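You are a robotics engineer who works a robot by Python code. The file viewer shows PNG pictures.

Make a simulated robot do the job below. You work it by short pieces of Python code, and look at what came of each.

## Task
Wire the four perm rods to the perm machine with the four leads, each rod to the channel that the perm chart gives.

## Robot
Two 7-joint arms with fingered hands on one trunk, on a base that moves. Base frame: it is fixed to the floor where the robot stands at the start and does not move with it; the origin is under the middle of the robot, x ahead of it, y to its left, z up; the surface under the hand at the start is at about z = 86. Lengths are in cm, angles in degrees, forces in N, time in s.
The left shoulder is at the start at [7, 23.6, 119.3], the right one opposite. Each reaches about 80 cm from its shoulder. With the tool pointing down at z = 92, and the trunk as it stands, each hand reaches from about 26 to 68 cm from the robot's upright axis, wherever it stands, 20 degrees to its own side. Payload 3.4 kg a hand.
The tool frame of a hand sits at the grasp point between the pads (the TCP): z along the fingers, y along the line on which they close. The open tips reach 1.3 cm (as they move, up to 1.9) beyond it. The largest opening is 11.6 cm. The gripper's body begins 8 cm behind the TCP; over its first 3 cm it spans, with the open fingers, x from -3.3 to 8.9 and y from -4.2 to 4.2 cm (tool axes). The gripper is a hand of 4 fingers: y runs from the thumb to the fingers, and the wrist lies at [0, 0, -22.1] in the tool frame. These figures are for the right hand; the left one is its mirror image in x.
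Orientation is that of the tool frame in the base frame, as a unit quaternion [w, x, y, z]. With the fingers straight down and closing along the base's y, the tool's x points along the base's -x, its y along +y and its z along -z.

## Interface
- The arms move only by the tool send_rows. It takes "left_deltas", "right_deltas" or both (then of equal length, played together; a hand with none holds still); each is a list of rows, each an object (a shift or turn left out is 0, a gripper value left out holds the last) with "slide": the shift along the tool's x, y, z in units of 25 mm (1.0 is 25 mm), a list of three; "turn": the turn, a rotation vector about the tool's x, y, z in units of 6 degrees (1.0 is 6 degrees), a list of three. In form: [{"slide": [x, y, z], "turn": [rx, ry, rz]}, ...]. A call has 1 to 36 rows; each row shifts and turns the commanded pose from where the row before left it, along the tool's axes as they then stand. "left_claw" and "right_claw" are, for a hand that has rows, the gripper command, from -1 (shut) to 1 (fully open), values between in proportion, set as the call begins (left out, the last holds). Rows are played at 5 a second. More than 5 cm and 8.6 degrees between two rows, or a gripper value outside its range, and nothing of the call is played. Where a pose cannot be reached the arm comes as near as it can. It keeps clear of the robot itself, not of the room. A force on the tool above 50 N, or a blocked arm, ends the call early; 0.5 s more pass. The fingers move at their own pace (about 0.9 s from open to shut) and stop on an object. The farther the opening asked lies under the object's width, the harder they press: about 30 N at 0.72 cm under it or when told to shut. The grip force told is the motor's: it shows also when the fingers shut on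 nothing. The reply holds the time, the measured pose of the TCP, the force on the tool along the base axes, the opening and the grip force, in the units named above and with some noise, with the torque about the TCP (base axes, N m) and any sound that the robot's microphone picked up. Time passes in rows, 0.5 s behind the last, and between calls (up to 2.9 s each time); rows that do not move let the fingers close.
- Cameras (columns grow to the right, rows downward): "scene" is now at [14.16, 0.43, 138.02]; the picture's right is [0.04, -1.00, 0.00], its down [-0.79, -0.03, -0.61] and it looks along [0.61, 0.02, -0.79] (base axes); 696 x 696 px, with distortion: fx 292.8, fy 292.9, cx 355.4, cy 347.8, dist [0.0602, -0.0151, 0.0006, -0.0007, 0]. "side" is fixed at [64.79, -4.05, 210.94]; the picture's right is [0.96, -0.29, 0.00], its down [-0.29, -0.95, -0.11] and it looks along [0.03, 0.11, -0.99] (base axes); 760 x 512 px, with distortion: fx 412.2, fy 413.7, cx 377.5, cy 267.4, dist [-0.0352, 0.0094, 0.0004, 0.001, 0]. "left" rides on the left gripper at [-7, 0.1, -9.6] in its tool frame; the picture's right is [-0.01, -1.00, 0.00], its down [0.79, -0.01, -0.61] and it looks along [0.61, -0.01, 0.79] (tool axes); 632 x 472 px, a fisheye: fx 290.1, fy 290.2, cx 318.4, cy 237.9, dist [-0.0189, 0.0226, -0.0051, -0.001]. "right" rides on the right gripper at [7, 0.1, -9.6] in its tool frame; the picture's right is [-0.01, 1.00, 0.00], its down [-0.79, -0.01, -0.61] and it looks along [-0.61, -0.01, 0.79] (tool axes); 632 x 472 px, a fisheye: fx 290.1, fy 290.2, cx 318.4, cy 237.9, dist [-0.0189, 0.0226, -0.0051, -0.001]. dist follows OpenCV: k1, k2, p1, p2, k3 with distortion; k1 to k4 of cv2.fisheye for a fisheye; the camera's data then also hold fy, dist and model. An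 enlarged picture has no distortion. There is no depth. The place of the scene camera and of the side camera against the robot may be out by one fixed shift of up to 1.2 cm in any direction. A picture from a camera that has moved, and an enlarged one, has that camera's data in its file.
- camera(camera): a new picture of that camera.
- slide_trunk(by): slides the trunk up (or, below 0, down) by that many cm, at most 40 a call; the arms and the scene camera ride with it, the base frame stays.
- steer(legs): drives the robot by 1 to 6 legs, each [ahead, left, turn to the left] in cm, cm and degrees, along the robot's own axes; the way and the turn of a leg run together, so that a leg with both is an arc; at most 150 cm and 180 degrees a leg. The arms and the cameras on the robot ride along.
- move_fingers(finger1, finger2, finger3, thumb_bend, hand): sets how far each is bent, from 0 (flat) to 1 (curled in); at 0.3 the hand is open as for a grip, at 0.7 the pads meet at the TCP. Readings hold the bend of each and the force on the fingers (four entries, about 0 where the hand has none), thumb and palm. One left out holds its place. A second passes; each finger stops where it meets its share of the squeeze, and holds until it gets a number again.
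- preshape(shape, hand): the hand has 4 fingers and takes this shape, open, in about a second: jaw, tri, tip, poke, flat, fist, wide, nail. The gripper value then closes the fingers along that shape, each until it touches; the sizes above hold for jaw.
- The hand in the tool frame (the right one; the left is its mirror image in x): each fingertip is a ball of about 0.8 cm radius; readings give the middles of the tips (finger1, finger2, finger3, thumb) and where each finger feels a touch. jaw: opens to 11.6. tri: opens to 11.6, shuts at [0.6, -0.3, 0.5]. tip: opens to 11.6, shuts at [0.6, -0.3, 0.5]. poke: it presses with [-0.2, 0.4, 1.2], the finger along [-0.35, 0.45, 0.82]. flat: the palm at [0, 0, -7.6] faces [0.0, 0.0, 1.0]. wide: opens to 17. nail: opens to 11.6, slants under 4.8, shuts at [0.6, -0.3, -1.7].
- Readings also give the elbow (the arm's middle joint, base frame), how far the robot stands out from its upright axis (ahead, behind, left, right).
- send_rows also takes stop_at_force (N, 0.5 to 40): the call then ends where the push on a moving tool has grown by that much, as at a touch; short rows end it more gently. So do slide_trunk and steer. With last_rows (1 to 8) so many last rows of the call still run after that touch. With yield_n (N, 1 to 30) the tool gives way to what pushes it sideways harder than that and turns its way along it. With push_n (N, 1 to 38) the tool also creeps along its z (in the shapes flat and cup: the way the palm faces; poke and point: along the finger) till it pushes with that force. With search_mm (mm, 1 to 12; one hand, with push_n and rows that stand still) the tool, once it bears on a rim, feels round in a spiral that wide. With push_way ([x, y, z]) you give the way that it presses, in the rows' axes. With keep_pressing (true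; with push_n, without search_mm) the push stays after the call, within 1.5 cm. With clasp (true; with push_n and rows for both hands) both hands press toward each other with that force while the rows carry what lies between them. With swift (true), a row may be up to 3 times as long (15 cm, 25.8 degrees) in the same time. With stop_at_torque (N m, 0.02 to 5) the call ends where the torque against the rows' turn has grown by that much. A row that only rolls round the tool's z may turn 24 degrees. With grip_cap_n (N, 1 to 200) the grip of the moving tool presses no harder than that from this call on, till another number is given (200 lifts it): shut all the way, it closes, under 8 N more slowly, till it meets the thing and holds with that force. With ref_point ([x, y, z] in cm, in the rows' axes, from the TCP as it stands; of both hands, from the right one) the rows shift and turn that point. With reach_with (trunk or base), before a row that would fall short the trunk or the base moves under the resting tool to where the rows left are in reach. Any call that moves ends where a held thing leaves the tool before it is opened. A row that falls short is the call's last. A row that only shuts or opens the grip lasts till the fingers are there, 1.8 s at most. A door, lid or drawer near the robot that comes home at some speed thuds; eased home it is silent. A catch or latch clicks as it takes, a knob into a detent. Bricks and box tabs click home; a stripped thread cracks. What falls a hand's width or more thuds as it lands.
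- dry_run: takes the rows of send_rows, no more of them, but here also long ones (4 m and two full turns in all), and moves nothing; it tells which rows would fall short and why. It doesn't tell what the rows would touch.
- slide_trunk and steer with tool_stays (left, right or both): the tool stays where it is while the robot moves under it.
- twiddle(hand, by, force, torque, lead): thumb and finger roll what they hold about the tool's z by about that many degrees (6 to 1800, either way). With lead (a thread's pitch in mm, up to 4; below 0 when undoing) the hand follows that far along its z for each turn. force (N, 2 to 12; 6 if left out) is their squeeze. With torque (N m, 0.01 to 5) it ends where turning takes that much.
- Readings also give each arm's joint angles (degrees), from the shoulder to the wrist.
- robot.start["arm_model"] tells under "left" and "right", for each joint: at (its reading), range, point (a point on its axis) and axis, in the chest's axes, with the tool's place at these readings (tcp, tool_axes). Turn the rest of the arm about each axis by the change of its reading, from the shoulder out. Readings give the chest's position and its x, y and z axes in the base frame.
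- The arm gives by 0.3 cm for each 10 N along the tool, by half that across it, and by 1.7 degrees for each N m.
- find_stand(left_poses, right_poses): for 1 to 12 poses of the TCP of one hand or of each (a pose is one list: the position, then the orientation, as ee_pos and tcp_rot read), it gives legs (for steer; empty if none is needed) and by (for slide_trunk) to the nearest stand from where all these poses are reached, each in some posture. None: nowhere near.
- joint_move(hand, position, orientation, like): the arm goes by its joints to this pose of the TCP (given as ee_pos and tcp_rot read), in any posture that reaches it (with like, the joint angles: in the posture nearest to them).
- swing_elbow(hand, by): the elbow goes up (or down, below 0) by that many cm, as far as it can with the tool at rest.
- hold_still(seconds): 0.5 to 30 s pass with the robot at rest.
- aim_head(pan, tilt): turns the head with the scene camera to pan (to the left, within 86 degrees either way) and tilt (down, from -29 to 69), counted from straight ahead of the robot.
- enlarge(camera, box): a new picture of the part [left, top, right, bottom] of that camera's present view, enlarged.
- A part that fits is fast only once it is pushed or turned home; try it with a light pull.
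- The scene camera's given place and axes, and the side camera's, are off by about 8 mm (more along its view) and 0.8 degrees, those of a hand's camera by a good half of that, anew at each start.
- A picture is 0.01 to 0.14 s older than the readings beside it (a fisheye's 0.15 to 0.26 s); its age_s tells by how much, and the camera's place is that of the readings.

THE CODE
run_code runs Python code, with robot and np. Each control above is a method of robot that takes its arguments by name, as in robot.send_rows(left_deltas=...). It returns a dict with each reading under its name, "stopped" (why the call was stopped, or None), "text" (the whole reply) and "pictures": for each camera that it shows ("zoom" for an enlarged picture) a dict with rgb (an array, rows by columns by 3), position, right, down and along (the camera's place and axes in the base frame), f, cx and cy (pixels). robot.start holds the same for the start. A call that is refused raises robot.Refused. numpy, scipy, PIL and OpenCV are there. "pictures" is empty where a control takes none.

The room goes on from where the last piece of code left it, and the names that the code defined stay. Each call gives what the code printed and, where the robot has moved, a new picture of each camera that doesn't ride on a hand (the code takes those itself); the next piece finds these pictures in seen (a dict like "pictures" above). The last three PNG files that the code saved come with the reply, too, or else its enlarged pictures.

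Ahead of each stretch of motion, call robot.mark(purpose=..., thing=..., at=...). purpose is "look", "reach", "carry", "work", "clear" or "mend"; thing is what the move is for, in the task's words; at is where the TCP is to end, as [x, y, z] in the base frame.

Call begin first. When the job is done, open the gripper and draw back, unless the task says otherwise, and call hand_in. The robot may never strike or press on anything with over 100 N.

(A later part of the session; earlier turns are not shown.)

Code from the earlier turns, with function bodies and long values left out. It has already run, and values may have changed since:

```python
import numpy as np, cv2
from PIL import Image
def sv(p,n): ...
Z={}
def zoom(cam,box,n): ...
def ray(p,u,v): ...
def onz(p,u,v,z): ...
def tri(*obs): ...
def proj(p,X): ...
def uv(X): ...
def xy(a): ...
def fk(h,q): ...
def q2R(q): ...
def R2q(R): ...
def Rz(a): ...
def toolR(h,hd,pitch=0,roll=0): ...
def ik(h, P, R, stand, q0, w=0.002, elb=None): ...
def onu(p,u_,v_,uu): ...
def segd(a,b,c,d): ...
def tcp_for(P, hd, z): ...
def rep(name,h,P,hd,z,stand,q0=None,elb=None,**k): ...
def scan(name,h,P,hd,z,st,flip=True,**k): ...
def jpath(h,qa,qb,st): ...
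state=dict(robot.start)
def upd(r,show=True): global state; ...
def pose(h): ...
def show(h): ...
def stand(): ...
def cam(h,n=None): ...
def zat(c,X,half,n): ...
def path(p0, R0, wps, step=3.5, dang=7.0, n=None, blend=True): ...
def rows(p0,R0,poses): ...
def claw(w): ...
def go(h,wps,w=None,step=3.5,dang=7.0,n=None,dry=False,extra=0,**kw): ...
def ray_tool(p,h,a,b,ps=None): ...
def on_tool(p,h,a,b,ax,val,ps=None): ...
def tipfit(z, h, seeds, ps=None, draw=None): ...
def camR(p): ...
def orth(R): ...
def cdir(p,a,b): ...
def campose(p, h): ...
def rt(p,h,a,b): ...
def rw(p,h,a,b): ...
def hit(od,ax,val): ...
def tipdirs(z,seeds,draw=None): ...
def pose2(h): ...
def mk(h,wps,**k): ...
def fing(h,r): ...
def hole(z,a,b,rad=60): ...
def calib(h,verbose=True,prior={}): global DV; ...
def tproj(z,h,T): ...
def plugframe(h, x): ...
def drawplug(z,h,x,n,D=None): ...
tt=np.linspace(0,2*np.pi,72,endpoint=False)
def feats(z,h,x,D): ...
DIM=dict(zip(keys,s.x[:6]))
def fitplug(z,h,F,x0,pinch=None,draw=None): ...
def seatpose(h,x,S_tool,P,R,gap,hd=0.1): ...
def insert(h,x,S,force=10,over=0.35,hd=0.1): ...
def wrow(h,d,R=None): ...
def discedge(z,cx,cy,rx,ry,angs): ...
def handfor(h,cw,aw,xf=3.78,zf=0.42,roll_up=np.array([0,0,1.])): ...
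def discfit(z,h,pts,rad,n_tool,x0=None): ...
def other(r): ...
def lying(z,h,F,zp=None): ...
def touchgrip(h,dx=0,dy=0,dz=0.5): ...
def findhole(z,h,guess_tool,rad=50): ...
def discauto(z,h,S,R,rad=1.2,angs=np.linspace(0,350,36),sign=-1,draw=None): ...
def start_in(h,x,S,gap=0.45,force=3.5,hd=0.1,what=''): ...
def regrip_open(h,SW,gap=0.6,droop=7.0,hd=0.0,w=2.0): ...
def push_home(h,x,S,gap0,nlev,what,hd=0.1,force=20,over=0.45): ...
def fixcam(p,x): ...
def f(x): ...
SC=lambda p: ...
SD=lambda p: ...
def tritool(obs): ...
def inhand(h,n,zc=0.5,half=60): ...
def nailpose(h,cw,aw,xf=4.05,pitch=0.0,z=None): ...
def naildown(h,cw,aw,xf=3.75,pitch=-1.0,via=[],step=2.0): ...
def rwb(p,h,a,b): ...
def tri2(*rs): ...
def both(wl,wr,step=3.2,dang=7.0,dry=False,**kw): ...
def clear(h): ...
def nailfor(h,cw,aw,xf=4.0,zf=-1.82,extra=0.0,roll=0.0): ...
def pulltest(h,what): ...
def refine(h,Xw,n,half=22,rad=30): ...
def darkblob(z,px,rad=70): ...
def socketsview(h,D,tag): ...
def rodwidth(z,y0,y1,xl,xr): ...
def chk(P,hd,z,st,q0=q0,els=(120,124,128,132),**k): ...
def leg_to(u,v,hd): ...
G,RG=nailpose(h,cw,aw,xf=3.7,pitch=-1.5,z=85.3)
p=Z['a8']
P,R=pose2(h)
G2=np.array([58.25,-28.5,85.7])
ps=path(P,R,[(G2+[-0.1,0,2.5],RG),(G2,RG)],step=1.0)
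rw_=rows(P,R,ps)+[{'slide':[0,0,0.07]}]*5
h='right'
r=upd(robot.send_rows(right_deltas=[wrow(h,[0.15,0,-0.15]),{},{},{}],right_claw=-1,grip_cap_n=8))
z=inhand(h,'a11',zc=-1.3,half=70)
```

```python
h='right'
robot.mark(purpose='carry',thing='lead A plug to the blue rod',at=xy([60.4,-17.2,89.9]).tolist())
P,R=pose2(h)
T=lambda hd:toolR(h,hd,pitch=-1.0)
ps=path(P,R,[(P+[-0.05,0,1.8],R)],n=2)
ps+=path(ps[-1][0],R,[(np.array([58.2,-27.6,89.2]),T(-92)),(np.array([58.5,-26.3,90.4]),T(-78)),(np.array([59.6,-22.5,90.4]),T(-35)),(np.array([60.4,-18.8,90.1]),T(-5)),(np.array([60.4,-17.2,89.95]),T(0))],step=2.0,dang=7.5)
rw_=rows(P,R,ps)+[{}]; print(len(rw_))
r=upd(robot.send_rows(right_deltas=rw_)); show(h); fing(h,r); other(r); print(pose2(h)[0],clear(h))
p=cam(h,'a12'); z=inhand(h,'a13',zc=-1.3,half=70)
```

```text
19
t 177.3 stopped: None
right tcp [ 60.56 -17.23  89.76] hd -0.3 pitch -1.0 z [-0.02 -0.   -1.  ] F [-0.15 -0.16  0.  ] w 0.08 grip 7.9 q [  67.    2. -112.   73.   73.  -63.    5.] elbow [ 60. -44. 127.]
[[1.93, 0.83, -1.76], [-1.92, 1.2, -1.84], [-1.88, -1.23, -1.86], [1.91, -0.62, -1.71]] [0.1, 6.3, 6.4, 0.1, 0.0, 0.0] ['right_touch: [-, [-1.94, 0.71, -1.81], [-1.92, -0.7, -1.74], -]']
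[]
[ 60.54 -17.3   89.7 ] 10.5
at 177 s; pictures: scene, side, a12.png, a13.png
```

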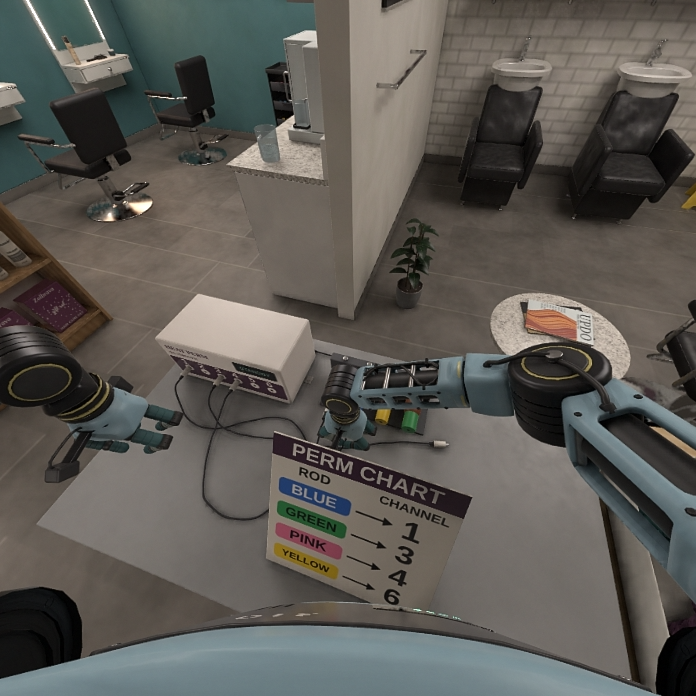

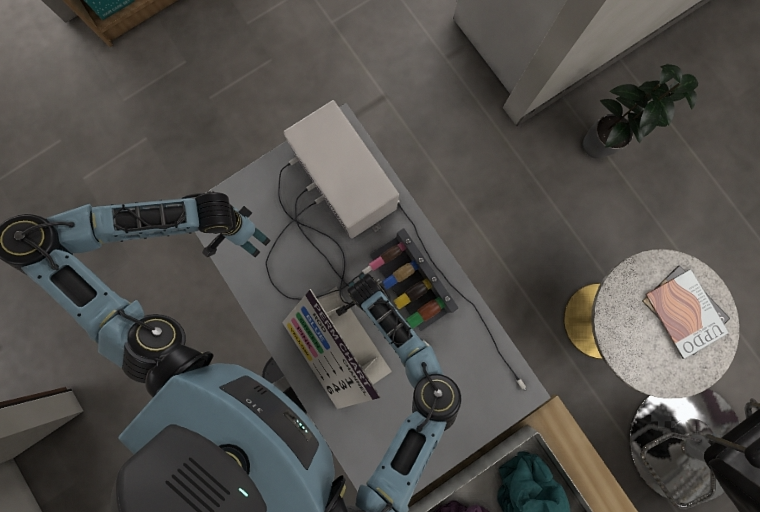

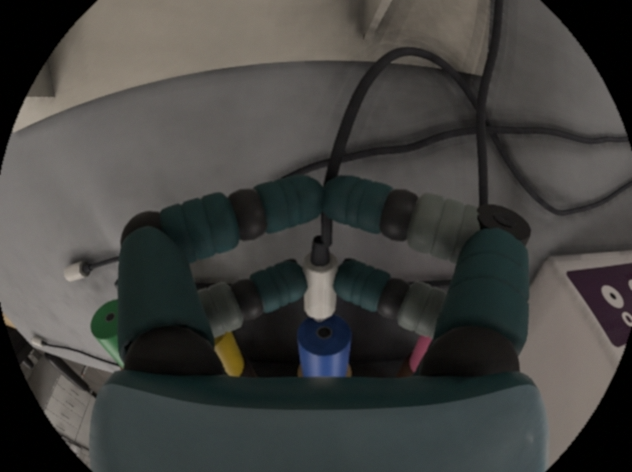

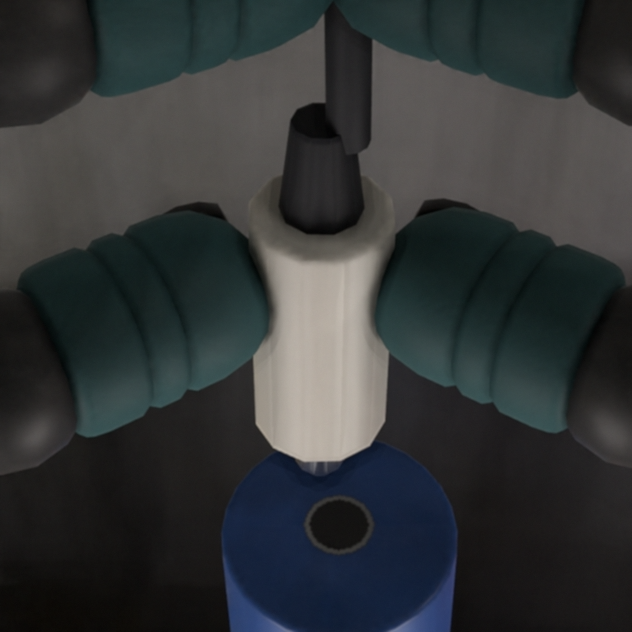

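```python
h='right'
z=inhand(h,'a13',zc=-1.3,half=70); print(z['ps'][0], z.get('age_s'))
```

```text
[ 60.54 -17.3   89.7 ] 0.234
at 177 s; pictures: a13.png
```

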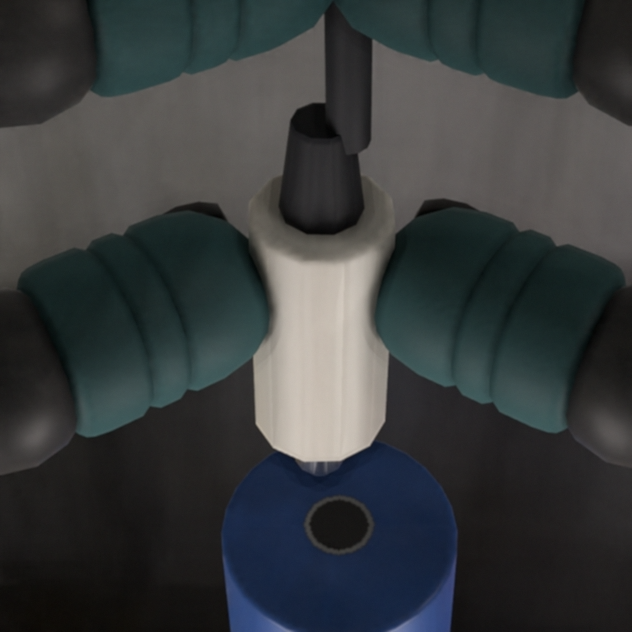

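```python
h='right'
r=upd(robot.hold_still(seconds=0.5)); show(h); fing(h,r)
z=inhand(h,'a14',zc=-1.3,half=70); print(z['ps'][0], z.get('age_s'))
```

```text
t 177.8 stopped: None
right tcp [ 60.56 -17.22  89.77] hd -0.3 pitch -0.9 z [-0.02 -0.   -1.  ] F [ 0.41 -0.02 -1.  ] w 0.08 grip 8.0 q [  67.    2. -112.   73.   73.  -63.    5.] elbow [ 60. -44. 127.]
[[1.93, 0.83, -1.76], [-1.92, 1.2, -1.84], [-1.88, -1.23, -1.86], [1.91, -0.62, -1.71]] [0.0, 6.4, 6.4, 0.0, 0.0, 0.1] ['right_touch: [-, [-1.86, 0.72, -1.72], [-1.88, -0.65, -1.65], -]']
[ 60.54 -17.29  89.71] 0.244
at 178 s; pictures: scene, side, a14.png
```

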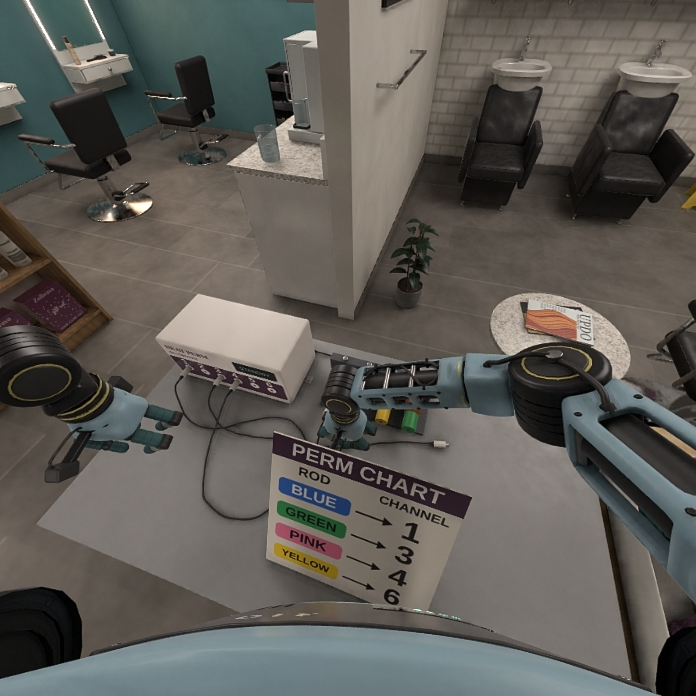

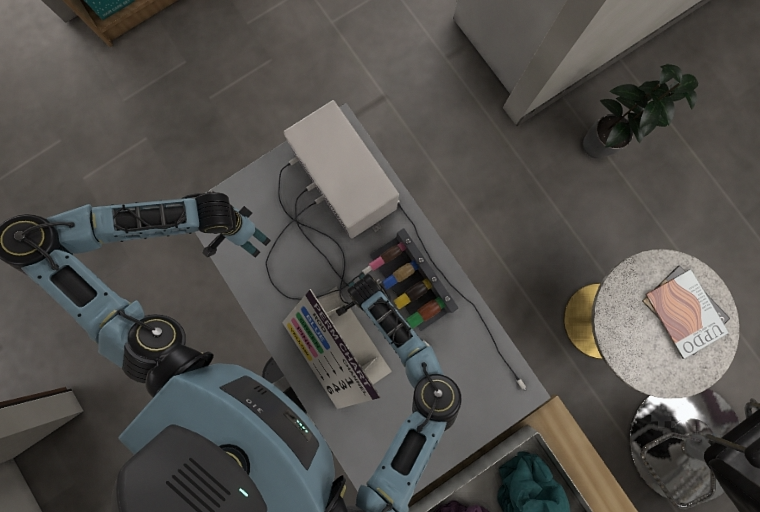

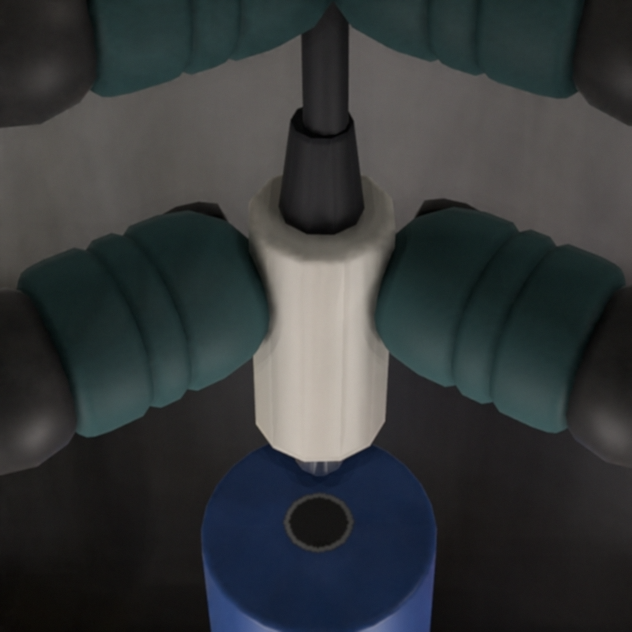

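```python
h='right'
z=Z['a14']; P,R=z['ps']
F=dict(eb=137,el=290,er=354,kb=235,kl=280,kr=363,bl=248,br=396,fb=461,fl=254,fr=387,pb=476,px=320)
x=fitplug(z,h,F,[-3.75,0,-1.7,0,0],pinch=None)
x=fitplug(z,h,F,[-3.75,0,-1.7,0,0],draw='a15.png')
a,b,n=hole(z,319,522); print(a,b,n)
for ax,val in [(0,66.05),(2,91.47)]:
    X=hit(rw(z,h,a,b),ax,val); print(X,R.T@(X-P))
S0=R.T@(hit(rw(z,h,a,b),0,66.05)-P)
ring=[(285,523),(353,522),(319,493),(319,552)]
def radii(S,pts):
    n=R.T@np.array([1.,0,0]); out=[]
    for a_,b_ in pts:
        o,d=rt(z,h,a_,b_); X=o+d*((S-o)@n)/(d@n); out.append(np.linalg.norm(X-S))
    return np.round(out,3)
print(radii(S0,ring),radii(S0,[(201,535),(436,535)]))
c,aa,l,up=plugframe(h,x); print('pin tip world',P+R@(c+aa*DIM['pin']),'axis',R@aa)
print([k for k in Z.keys()][-45:])
```

```text
plug [-3.68  0.   -1.62 -0.32  2.21] sd [0.06 0.01 0.04 0.14 0.44] rms 0.76 pin tip [-4.64 -0.   -1.66]
plug [-3.68  0.   -1.62 -0.32  2.21] sd [0.06 0.01 0.04 0.14 0.44] rms 0.76 pin tip [-4.64 -0.   -1.66]
318.375249500998 521.9046906187625 2004
[ 66.05 -17.34  91.38] [-5.48 -0.02 -1.77]
[ 65.93 -17.34  91.47] [-5.35 -0.02 -1.85]
[0.38 0.39 0.39 0.39] [1.33 1.33]
pin tip world [ 65.21 -17.32  91.28] axis [ 1.   -0.01  0.02]
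['L40a', 'L41a', 'R9', 'R9a', 'S42', 'R9b', 'R9c', 'R10a', 'R10b', 'R10', 'L43', 'S43', 'D43', 'R10c', 'R11', 'R11a', 'R12a', 'R13a', 'Rzg', 'Rzy', 'Rzc6', 'Rzc5', 'R14a', 'tmp', 'R14b', 'R15a', 'R16a', 'pk1', 'pk2', 'a0', 'a1', 'a2', 'a3', 'a4', 'a5', 'a6', 'a7', 'a8', 'a9', 'a10', 'a11', 's1', 'a12', 'a13', 'a14']
at 178 s; pictures: a15.png
```

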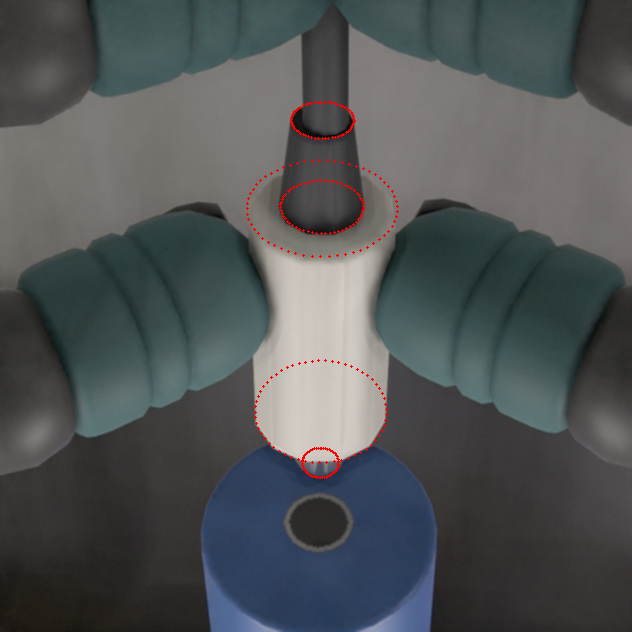

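```python
def holerad(z,S):
    P,R=z['ps']; px=tproj(z,'right',S)[0]; a,b,n=hole(z,*px)
    nn=R.T@np.array([1.,0,0]); e1=R.T@np.array([0,1.,0]); e2=R.T@np.array([0,0,1.])
    o,d=rt(z,'right',a,b); S=o+d*((S-o)@nn)/(d@nn)
    pts=tproj(z,'right',S+0.3*(np.cos(tt)[:,None]*e1+np.sin(tt)[:,None]*e2)); A=cv2.contourArea(pts.astype(np.float32))
    return round(0.3*np.sqrt(n/A),4),(P+R@S).round(2),(round(a),round(b))
zz=Z['pk1']; xp=fitplug(zz,'right',dict(eb=150,el=302,er=367,kb=243,kl=286,kr=372,bl=252,br=403,fb=457,fl=251,fr=385),[-3.7,0,-1.6,0,0]); Pp,Rp=zz['ps']; Sp=Pp+Rp@xp[:3]; print('pink seat',Sp)
for k in ['R13a','R14a','R14b']:
    z=Z[k]
    if 'ps' in z:
        P_,R_=z['ps']; print(k,P_,holerad(z,R_.T@(Sp-P_)))
z=Z['a14']; P,R=z['ps']
for u_ in (65.8,65.93,66.05): print(u_,holerad(z,R.T@(np.array([u_,-17.34,91.47+(65.93-u_)*0.68])-P)))
Image.fromarray(np.hstack([Z[k]['rgb'][::2,::2] for k in ['R13a','R14a','R14b']])).save('cmp.png')
```

```text
plug [-3.53 -0.02 -1.63 -2.24 -2.57] sd [0.06 0.01 0.04 0.17 0.54] rms 0.74 pin tip [-4.49 -0.06 -1.58]
pink seat [ 65.95 -10.81  91.42]
R13a [ 60.48 -11.11  89.78] (np.float64(0.3178), array([ 65.95, -10.8 ,  91.72]), (328, 531))
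R14a [ 61.54 -10.9   90.02] (np.float64(0.3308), array([ 65.95, -10.88,  91.15]), (306, 414))
R14b [ 61.54 -10.9   90.02] (np.float64(0.3316), array([ 65.95, -10.87,  91.15]), (306, 414))
65.8 (np.float64(0.3022), array([ 65.8 , -17.34,  91.56]), (318, 522))
65.93 (np.float64(0.3056), array([ 65.93, -17.34,  91.47]), (318, 522))
66.05 (np.float64(0.3087), array([ 66.05, -17.34,  91.38]), (318, 522))
at 178 s; pictures: cmp.png
```

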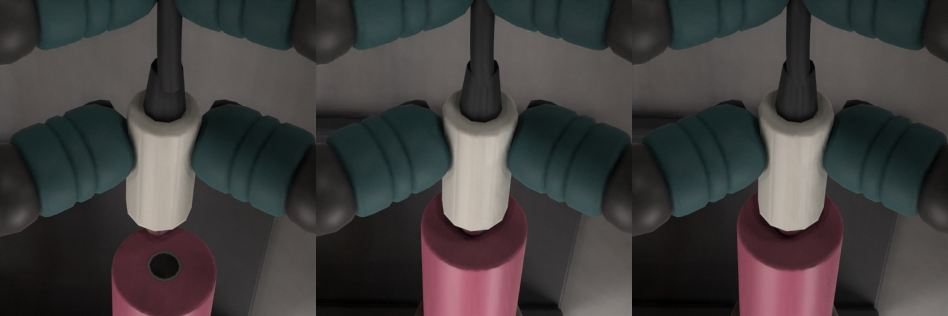

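```python
h='right'
z=Z['a14']; P,R=z['ps']; Sw=hit(rw(z,h,318.4,521.9),0,65.96)+[0,0,0.03]; S=R.T@(Sw-P); print(Sw,S)
xA=x.copy()
def start2(h,x,S,gap,force,what,hd=0.1,g0=1.3):
    P,R=pose2(h); a=seatpose(h,x,S,P,R,g0,hd); b=seatpose(h,x,S,P,R,gap,hd)
    robot.mark(purpose='work',thing=what,at=xy(b[0]).tolist())
    n0=max(2,int(np.ceil(np.linalg.norm(a[0]-P)/0.5)))
    ps=path(P,R,[a],n=n0)+[(a[0]+(b[0]-a[0])*k/3,b[1]) for k in range(1,4)]
    r=upd(robot.send_rows(**{h+'_deltas':rows(P,R,ps)+[{},{}]},stop_at_force=force)); show(h); fing(h,r); other(r)
    print('aim',b[0],'now',pose2(h)[0]); return r
r=start2(h,xA,S,0.7,2.5,'lead A plug into the blue rod')
z=inhand(h,'a16',zc=-1.3,half=70)
zz=zoom('right',[295,300,345,350],'a17')
```

```text
[ 65.96 -17.34  91.48] [-5.38 -0.02 -1.86]
t 179.3 stopped: None
right tcp [ 61.43 -17.38  89.94] hd 0.3 pitch -2.1 z [-0.04 -0.   -1.  ] F [-1.46  0.03 -0.6 ] w 0.08 grip 8.0 q [  67.    3. -110.   71.   75.  -64.    0.] elbow [ 60. -44. 127.]
[[1.93, 0.83, -1.76], [-1.92, 1.2, -1.84], [-1.88, -1.23, -1.86], [1.91, -0.62, -1.71]] [0.0, 6.6, 6.4, 0.0, 0.0, 0.0] ['right_touch: [-, [-1.88, 0.77, -1.75], [-1.96, -0.66, -1.73], -]']
[]
aim [ 61.52 -17.38  90.  ] now [ 61.47 -17.38  89.97]
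at 179 s; pictures: scene, side, a16.png, a17.png
```

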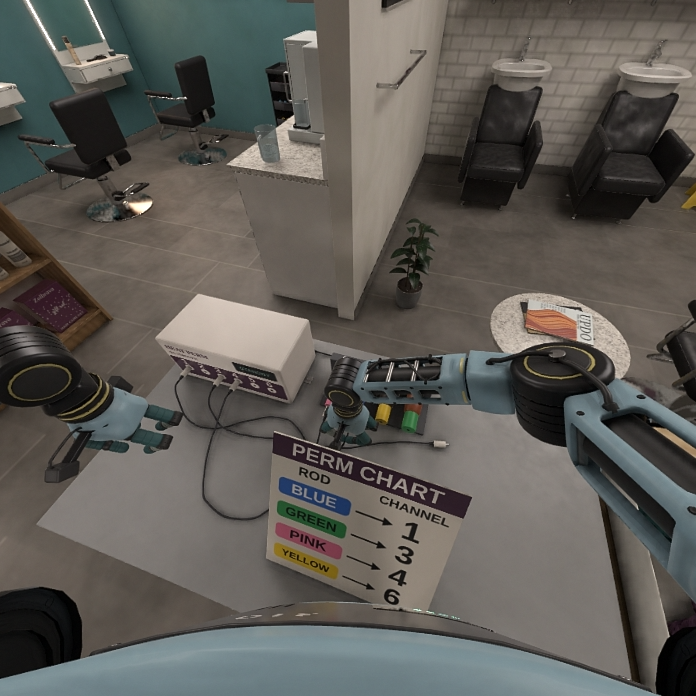

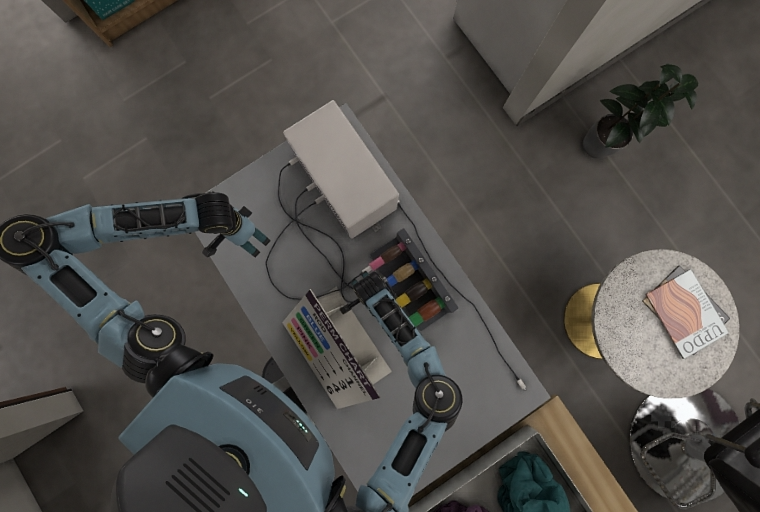

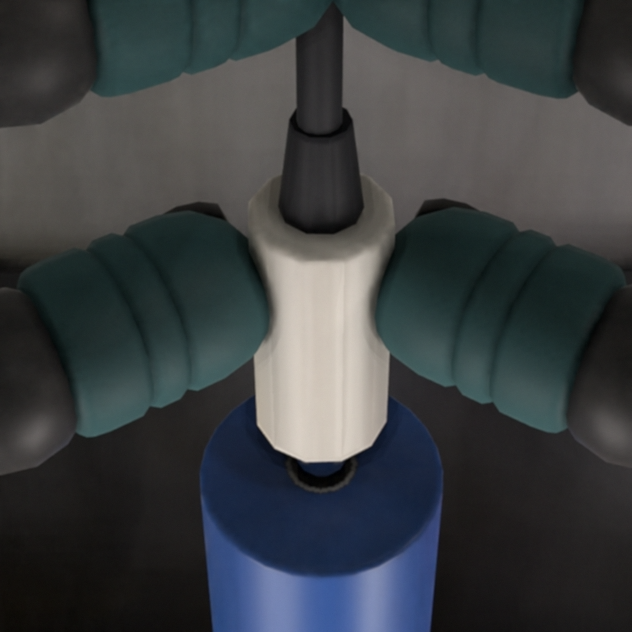

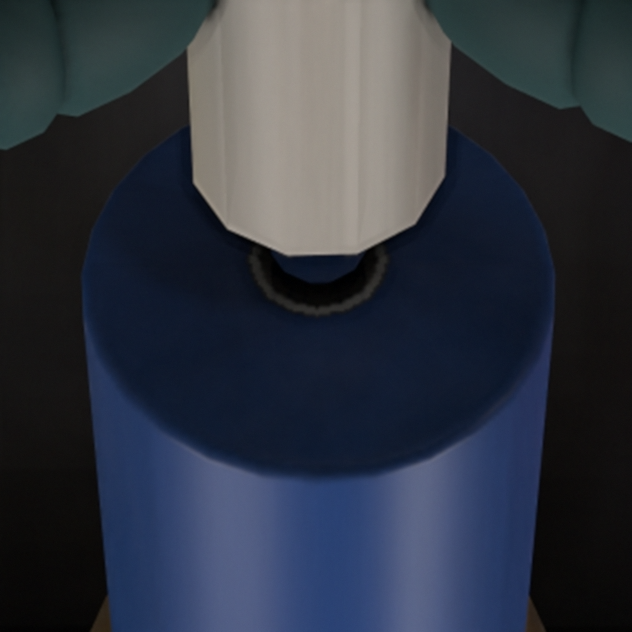

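```python
h='right'
robot.mark(purpose='work',thing='lead A plug into the blue rod',at=xy([62.3,-17.38,89.97]).tolist())
r=upd(robot.send_rows(right_deltas=[{},{}]+[wrow(h,[0.27,0,0])]*5,right_claw=-1,grip_cap_n=200,stop_at_force=22)); show(h); fing(h,r); other(r)
z=inhand(h,'a18',zc=-1.3,half=70)
```

```text
t 181.2 stopped: None
right tcp [ 62.36 -17.3   90.16] hd 0.3 pitch -2.1 z [-0.04 -0.   -1.  ] F [-12.52  -1.61  -0.5 ] w 0.05 grip 29.8 q [  67.    2. -110.   68.   76.  -64.   -2.] elbow [ 60. -44. 126.]
[[1.97, 0.61, -1.85], [-1.87, 1.08, -1.71], [-1.91, -1.13, -1.95], [1.91, -0.44, -1.96]] [0.0, 23.6, 25.2, 0.1, 0.0, 0.0] ['right_touch: [-, [-1.89, 0.73, -1.8], [-1.92, -0.63, -1.77], -]']
['heard: snap']
at 181 s; pictures: scene, side, a18.png
```

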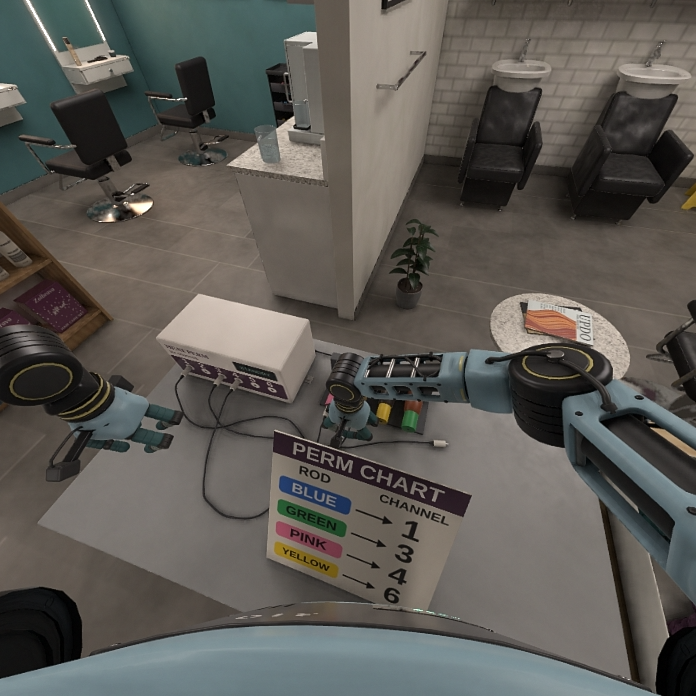

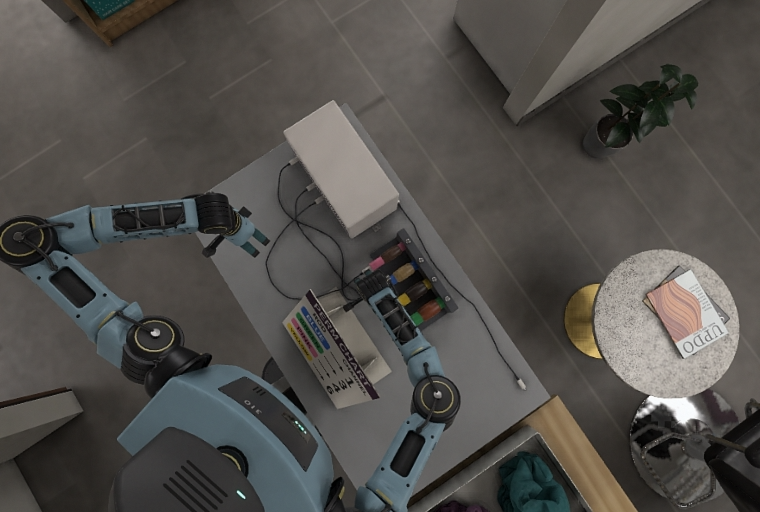

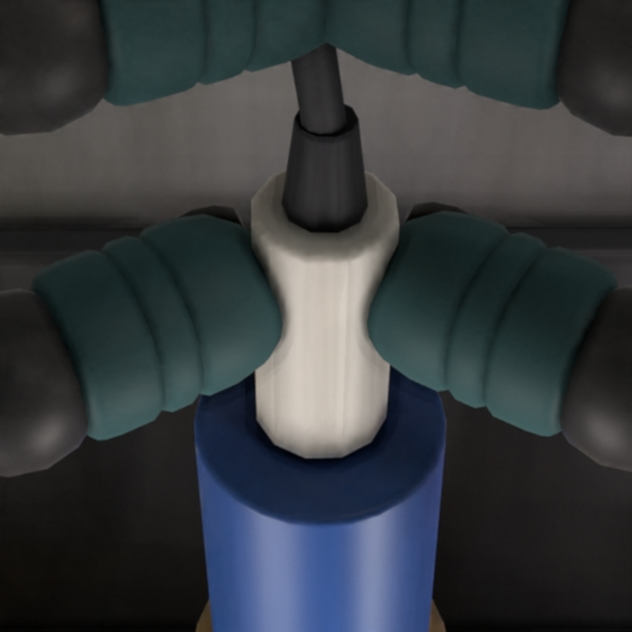

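```python
def pull_release(h,what,up=4.4,w=2.8):
    F=-uv(state[h+'_wrist_force'])[0]; d=(F+6.5)/22.; P0=pose(h)[0]
    robot.mark(purpose='work',thing=what,at=state[h+'_ee_pos'])
    r=upd(robot.send_rows(**{h+'_deltas':[wrow(h,[-d*0.7,0,0]),wrow(h,[-d*0.3,0,0]),{},{}]})); show(h); other(r)
    F=uv(state[h+'_wrist_force'])[0]
    if F<1.5 or r['stopped']: print('CHECK: pull',F); return False
    P,R=pose2(h); E=P+[0.1,0,up]
    robot.mark(purpose='clear',thing=what,at=xy(E).tolist())
    ps=path(P+[0.1,0,0],R,[(E,R)],n=4)
    r=upd(robot.send_rows(**{h+'_deltas':[wrow(h,[0.25,0,0]),{}]+rows(P+[0.1,0,0],R,ps),h+'_claw':claw(w)})); show(h); other(r); return True
ok=pull_release('right','lead A plug in the blue rod')
p=cam('right','b0')
zs=zoom('side',[340,230,470,380],'s2')
```

```text
t 182.1 stopped: None
right tcp [ 62.25 -17.34  89.94] hd 0.3 pitch -2.1 z [-0.04 -0.   -1.  ] F [ 5.85 -1.37 -0.2 ] w 0.05 grip 29.5 q [  67.    3. -110.   70.   76.  -64.   -1.] elbow [ 60. -44. 127.]
[]
t 183.7 stopped: None
right tcp [ 62.32 -17.31  94.38] hd 0.3 pitch -2.1 z [-0.04  0.   -1.  ] F [-0.15 -0.48 -0.1 ] w 2.87 grip 0.0 q [  73.    6. -108.   78.   78.  -67.    2.] elbow [ 62. -45. 129.]
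[]
at 184 s; pictures: scene, side, b0.png, s2.png
```

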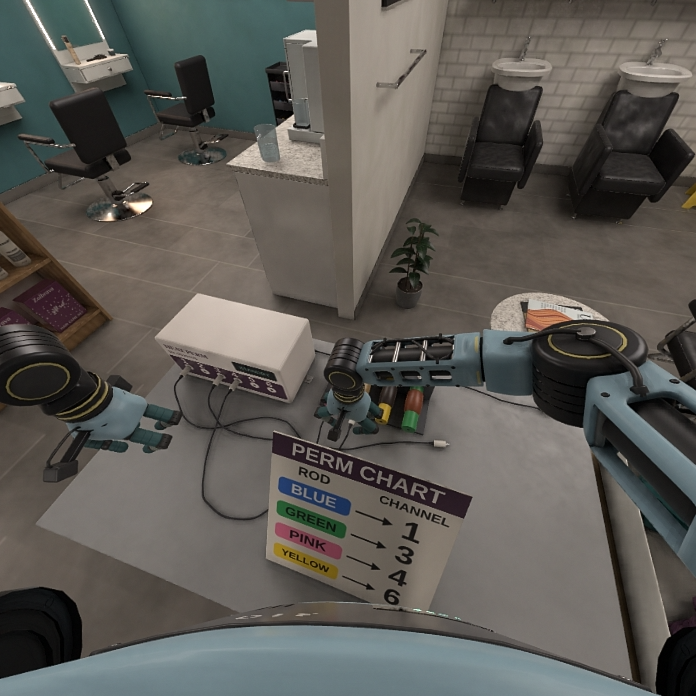

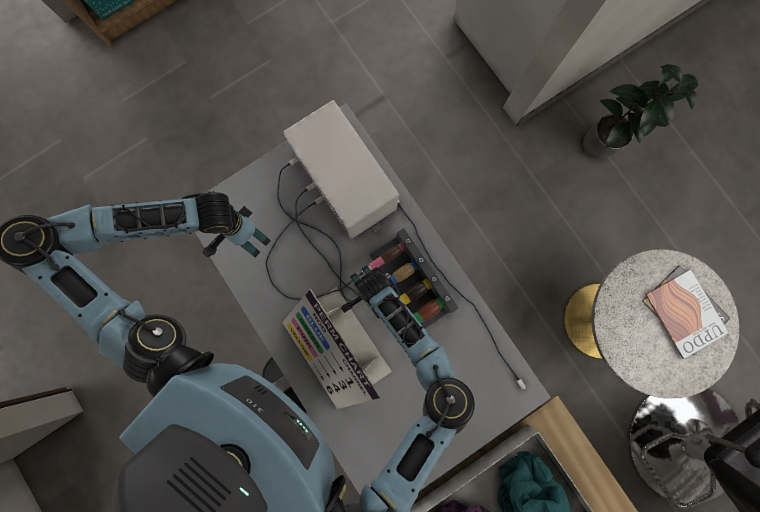

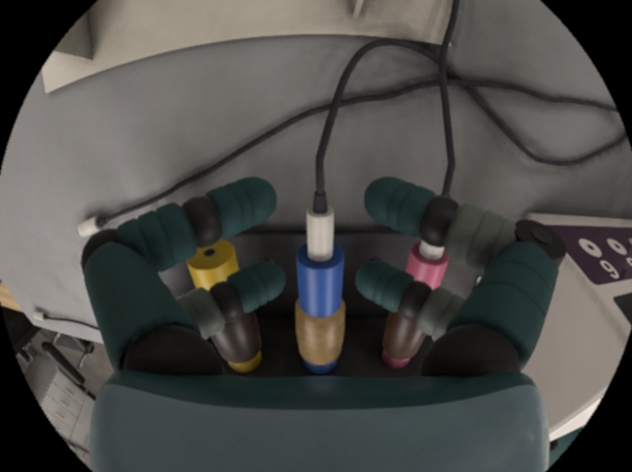

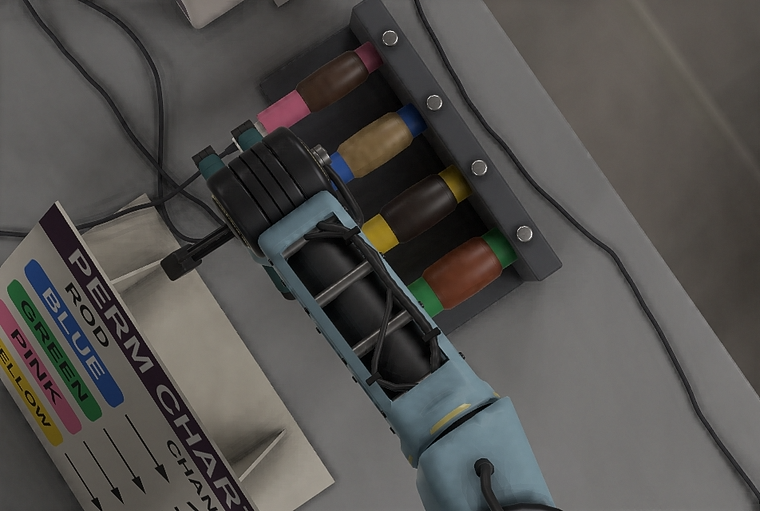

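```python
h='right'
robot.mark(purpose='reach',thing='lead B free plug (for the green rod)',at=xy([66.3,-37.2,85.2]).tolist())
r=go(h,[(np.array([63.5,-28,94.6]),toolR(h,-40,pitch=-2)),(np.array([66.0,-37.4,92.0]),toolR(h,-80,pitch=-2))],w=2.3,dang=8,extra=2)
fing(h,r); print(clear(h),pose2(h)[0])
p=cam(h,'b1'); p['ps']=pose2(h)
z=zat(h,[66.7,-38.8,86.7],50,'b2'); z['ps']=pose2(h)
zs=zoom('side',[380,270,470,380],'s3')
```

```text
t 186.8 stopped: None
right tcp [ 65.87 -37.3   92.14] hd -79.7 pitch -1.9 z [-0.01  0.03 -1.  ] F [-0.83  0.36  0.3 ] w 2.29 grip 0.0 q [  68.   45. -108.  103.   66.  -61.   72.] elbow [ 60. -64. 129.]
["right joints allow a turn about the tool's z of: [110.0, -250.0]"]
[[1.86, 1.91, -1.75], [-1.86, 2.04, -1.75], [-1.88, -1.86, -1.7], [1.94, -1.85, -1.69]] [0.1, 0.0, 0.0, 0.0, 0.0, 0.0] []
15.6 [ 65.98 -37.36  92.07]
at 187 s; pictures: scene, side, b1.png, b2.png, s3.png
```

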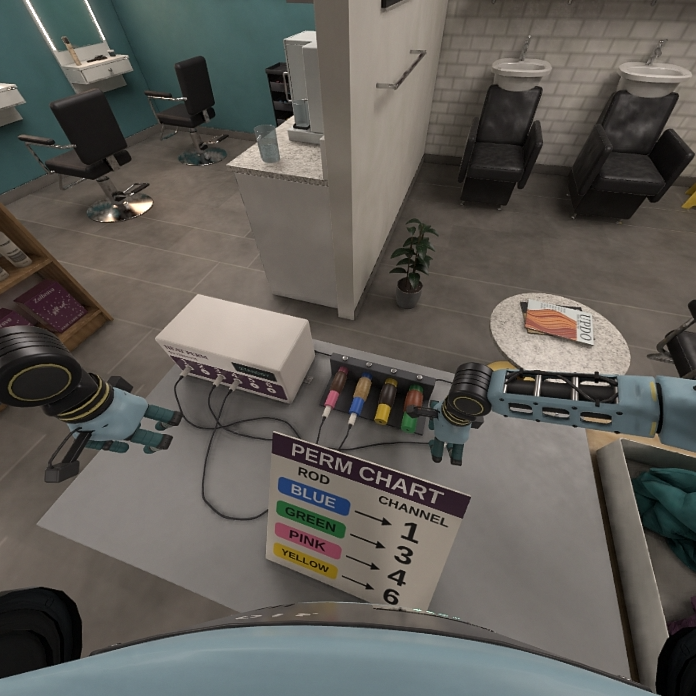

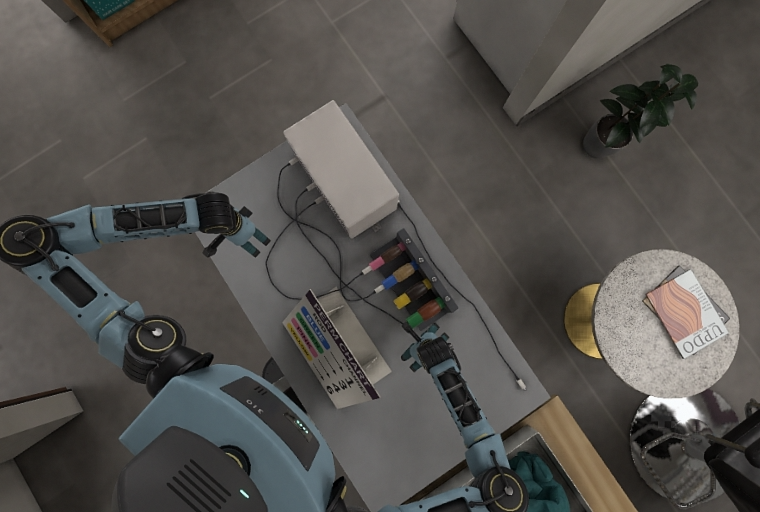

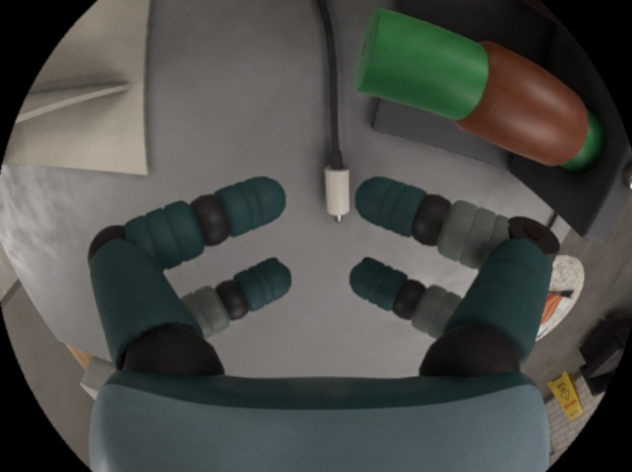

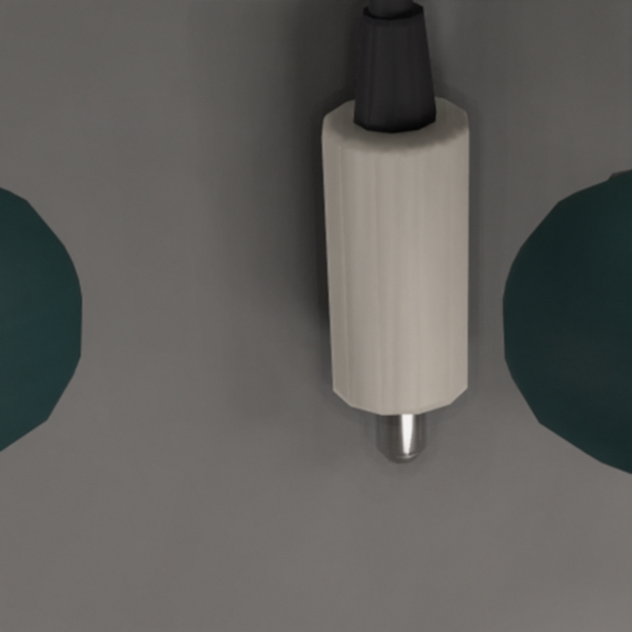

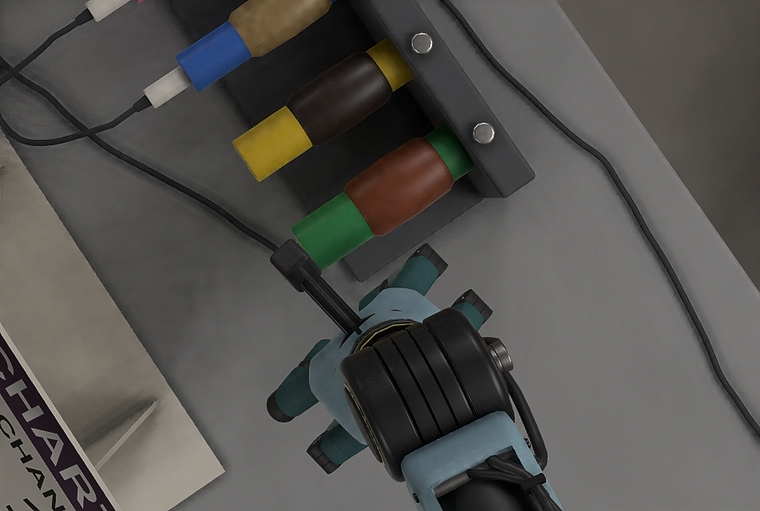

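```python
h='right'
cw,aw=lying(Z['b2'],h,dict(fl=332,fr=468,fb=415,bl=322,br=469,pb=464,px=402))
p=Z['b1']
print('rack corner top/bottom',hit(rw(p,h,374,128),2,86.8),hit(rw(p,h,374,128),2,86.0),hit(rw(p,h,508,170),2,86.8))
# silhouette distance of green cap and hair from axis (v=-30.3,z=91.47)
def axd(a,b,v0=-30.3):
    o,d=rw(p,h,a,b); n=np.cross(d,[1,0,0]); n/=np.linalg.norm(n); t=-((o[1]-v0)*d[1]+(o[2]-91.47)*d[2])/(d[1]**2+d[2]**2); return round(float((o-[0,v0,91.47])@n),2),(o+t*d).round(2)
for q in [(400,103),(420,19),(458,120),(490,146),(520,159),(553,166),(515,50),(550,71)]: print(q,axd(*q))
def fingercaps(G,RG,w=2.3):
    C=[]
    for sx in (1.9,-1.9):
        for sy in (1,-1):
            tip=np.array([sx,sy*(w/2+0.8),-1.75]); kn=np.array([sx,sy*6.45,-4.7]); b=np.array([sx,sy*2.9,-9.0]); mid=tip+(kn-tip)*0.42
            C+=[(G+RG@tip,G+RG@mid,0.85),(G+RG@mid,G+RG@kn,1.0),(G+RG@kn,G+RG@kn*1.0001,1.25),(G+RG@kn,G+RG@b,1.15)]
    return C
def room(G,RG,w=2.3,v0=-30.3,rh=2.05):
    best={}
    for a,b,r_ in fingercaps(G,RG,w):
        for t in np.linspace(0,1,9):
            X=a+(b-a)*t; rr=np.hypot(X[1]-v0,X[2]-91.47)
            dcap=np.hypot(max(rr-1.55,0),max(66-X[0],X[0]-78,0))-r_; dh=np.hypot(max(rr-rh,0),max(70.6-X[0],X[0]-76,0))-r_
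            db=np.linalg.norm([max(68.1-X[0],0),max(VB-X[1],0),max(X[2]-86.8,0)])-r_
            for k,v_ in (('cap',dcap),('hair',dh),('base',db)): best[k]=min(best.get(k,9),round(v_,2))
    return best
VB=-34.2
hd0=np.degrees(np.arctan2(aw[1],aw[0]))
for xf in (3.6,3.3):
  for dh in (0,-5,-10):
    pin_=cw-aw*(xf-1.9); RG=toolR(h,hd0+dh,pitch=-2); G=pin_-RG@np.array([-1.9,0,-1.5]); 
    print(xf,dh,G.round(2),[room(np.r_[G[:2],zz],RG) for zz in (85.2,86.8)],'cam',(G+RG@np.array([7,0,-9.6])).round(1))
```

```text
front [ 67.58 -39.76 -76.63] res [-0.5  1.2  0.6 -2.   1.8 -0.5 -0.6]
rack corner top/bottom [ 68.42 -34.32  86.8 ] [ 68.61 -34.48  86.  ] [ 77.97 -34.47  86.8 ]
(400, 103) (1.88, array([ 68.02, -32.18,  91.64]))
(420, 19) (-1.44, array([ 67.94, -28.9 ,  91.79]))
(458, 120) (1.85, array([ 70.5 , -32.14,  91.63]))
(490, 146) (2.41, array([ 72.26, -32.69,  91.8 ]))
(520, 159) (2.46, array([ 74.1 , -32.74,  91.82]))
(553, 166) (2.12, array([ 76.49, -32.41,  91.7 ]))
(515, 50) (-1.84, array([ 71.9 , -28.52,  91.94]))
(550, 71) (-1.84, array([ 73.94, -28.52,  91.94]))
3.6 0 [ 66.74 -36.21  85.29] [{'cap': np.float64(0.3), 'hair': np.float64(-0.2), 'base': np.float64(-0.63)}, {'cap': np.float64(-0.07), 'hair': np.float64(-0.57), 'base': np.float64(0.97)}] cam [ 65.2 -29.7  95.1]
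3.6 -5 [ 66.9  -36.18  85.29] [{'cap': np.float64(0.72), 'hair': np.float64(0.22), 'base': np.float64(-0.63)}, {'cap': np.float64(0.42), 'hair': np.float64(-0.08), 'base': np.float64(0.97)}] cam [ 65.9 -29.6  95.1]
3.6 -10 [ 67.07 -36.16  85.29] [{'cap': np.float64(1.16), 'hair': np.float64(0.66), 'base': np.float64(-0.63)}, {'cap': np.float64(0.95), 'hair': np.float64(0.45), 'base': np.float64(0.97)}] cam [ 66.7 -29.5  95.1]
3.3 0 [ 66.81 -36.5   85.29] [{'cap': np.float64(0.58), 'hair': np.float64(0.08), 'base': np.float64(-0.63)}, {'cap': np.float64(0.22), 'hair': np.float64(-0.28), 'base': np.float64(0.97)}] cam [ 65.3 -30.   95.1]
3.3 -5 [ 66.97 -36.47  85.29] [{'cap': np.float64(1.01), 'hair': np.float64(0.51), 'base': np.float64(-0.58)}, {'cap': np.float64(0.72), 'hair': np.float64(0.22), 'base': np.float64(0.97)}] cam [ 66.  -29.9  95.1]
3.3 -10 [ 67.14 -36.45  85.29] [{'cap': np.float64(1.45), 'hair': np.float64(0.95), 'base': np.float64(-0.48)}, {'cap': np.float64(1.24), 'hair': np.float64(0.74), 'base': np.float64(0.99)}] cam [ 66.8 -29.8  95.1]
at 187 s; pictures: none, as the robot has not moved
```

```python
z=zoom('right',[350,85,420,155],'b3'); z['ps']=pose2('right')
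Image.fromarray(np.clip(z['rgb'].astype(float)*2.2,0,255).astype(np.uint8)).save('b3.png')
```

```text
at 187 s; pictures: b3.png
```

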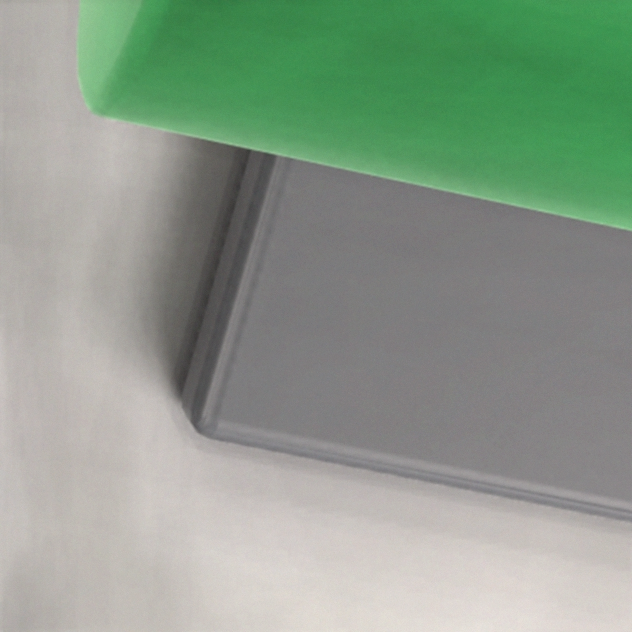

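```python
z=Z['b3']; h='right'
B0=hit(rw(z,h,182,402),2,86.0); print('bottom corner',B0)
print('top edge start',hit(rw(z,h,198,430),0,B0[0]), 'bevel top',hit(rw(z,h,222,420),0,B0[0]+0.2))
def room(G,RG,w=2.3,v0=-30.53,rh=2.15,hb=86.75):
    best={}
    for a,b,r_ in fingercaps(G,RG,w):
        for t in np.linspace(0,1,9):
            X=a+(b-a)*t; rr=np.hypot(X[1]-v0,X[2]-91.47)
            dcap=np.hypot(max(rr-1.65,0),max(66-X[0],X[0]-78,0))-r_; dh=np.hypot(max(rr-rh,0),max(71.2-X[0],X[0]-76,0))-r_
            db=np.linalg.norm([max(68.35-X[0],0),max(-34.35-X[1],0),max(X[2]-hb,0)])-r_
            for k,v_ in (('cap',dcap),('hair',dh),('base',db)): best[k]=min(best.get(k,9),float(round(v_,2)))
    return best
for pt in (-10,-13,-16):
  for xf,dh in ((3.6,0),(3.5,-3),(3.4,-3)):
    pin_=cw-aw*(xf-1.9); RG=toolR(h,hd0+dh,pitch=pt); G=np.r_[pin_[:2],86.93]-RG@np.array([-1.9,0,-1.73])
    print(pt,xf,dh,G.round(2),[room(G+[0,0,zz],RG) for zz in (0,1.0,1.8)])
```

```text
bottom corner [ 68.4  -34.42  86.  ]
top edge start [ 68.4  -34.43  86.79] bevel top [ 68.6  -34.37  86.6 ]
-10 3.6 0 [ 66.69 -36.    85.56] [{'cap': 0.2, 'hair': -0.3, 'base': 0.02}, {'cap': 0.05, 'hair': -0.45, 'base': 1.01}, {'cap': 0.17, 'hair': -0.33, 'base': 1.81}]
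-10 3.5 -3 [ 66.82 -36.07  85.56] [{'cap': 0.57, 'hair': 0.07, 'base': 0.01}, {'cap': 0.44, 'hair': -0.06, 'base': 1.01}, {'cap': 0.55, 'hair': 0.05, 'base': 1.81}]
-10 3.4 -3 [ 66.84 -36.17  85.56] [{'cap': 0.67, 'hair': 0.17, 'base': 0.01}, {'cap': 0.54, 'hair': 0.04, 'base': 1.01}, {'cap': 0.64, 'hair': 0.14, 'base': 1.81}]
-13 3.6 0 [ 66.67 -35.93  85.67] [{'cap': 0.33, 'hair': -0.17, 'base': 0.21}, {'cap': 0.24, 'hair': -0.26, 'base': 1.21}, {'cap': 0.39, 'hair': -0.11, 'base': 2.01}]
-13 3.5 -3 [ 66.81 -36.    85.67] [{'cap': 0.72, 'hair': 0.22, 'base': 0.2}, {'cap': 0.64, 'hair': 0.14, 'base': 1.2}, {'cap': 0.77, 'hair': 0.27, 'base': 2.0}]
-13 3.4 -3 [ 66.83 -36.1   85.67] [{'cap': 0.81, 'hair': 0.31, 'base': 0.2}, {'cap': 0.73, 'hair': 0.23, 'base': 1.2}, {'cap': 0.87, 'hair': 0.37, 'base': 2.0}]
-16 3.6 0 [ 66.66 -35.87  85.79] [{'cap': 0.49, 'hair': -0.01, 'base': 0.4}, {'cap': 0.45, 'hair': -0.05, 'base': 1.4}, {'cap': 0.63, 'hair': 0.13, 'base': 2.2}]
-16 3.5 -3 [ 66.8  -35.94  85.79] [{'cap': 0.88, 'hair': 0.38, 'base': 0.4}, {'cap': 0.84, 'hair': 0.34, 'base': 1.4}, {'cap': 1.0, 'hair': 0.5, 'base': 2.2}]
-16 3.4 -3 [ 66.82 -36.04  85.79] [{'cap': 0.98, 'hair': 0.48, 'base': 0.4}, {'cap': 0.94, 'hair': 0.44, 'base': 1.4}, {'cap': 1.1, 'hair': 0.6, 'base': 2.2}]
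at 187 s; pictures: none, as the robot has not moved
```

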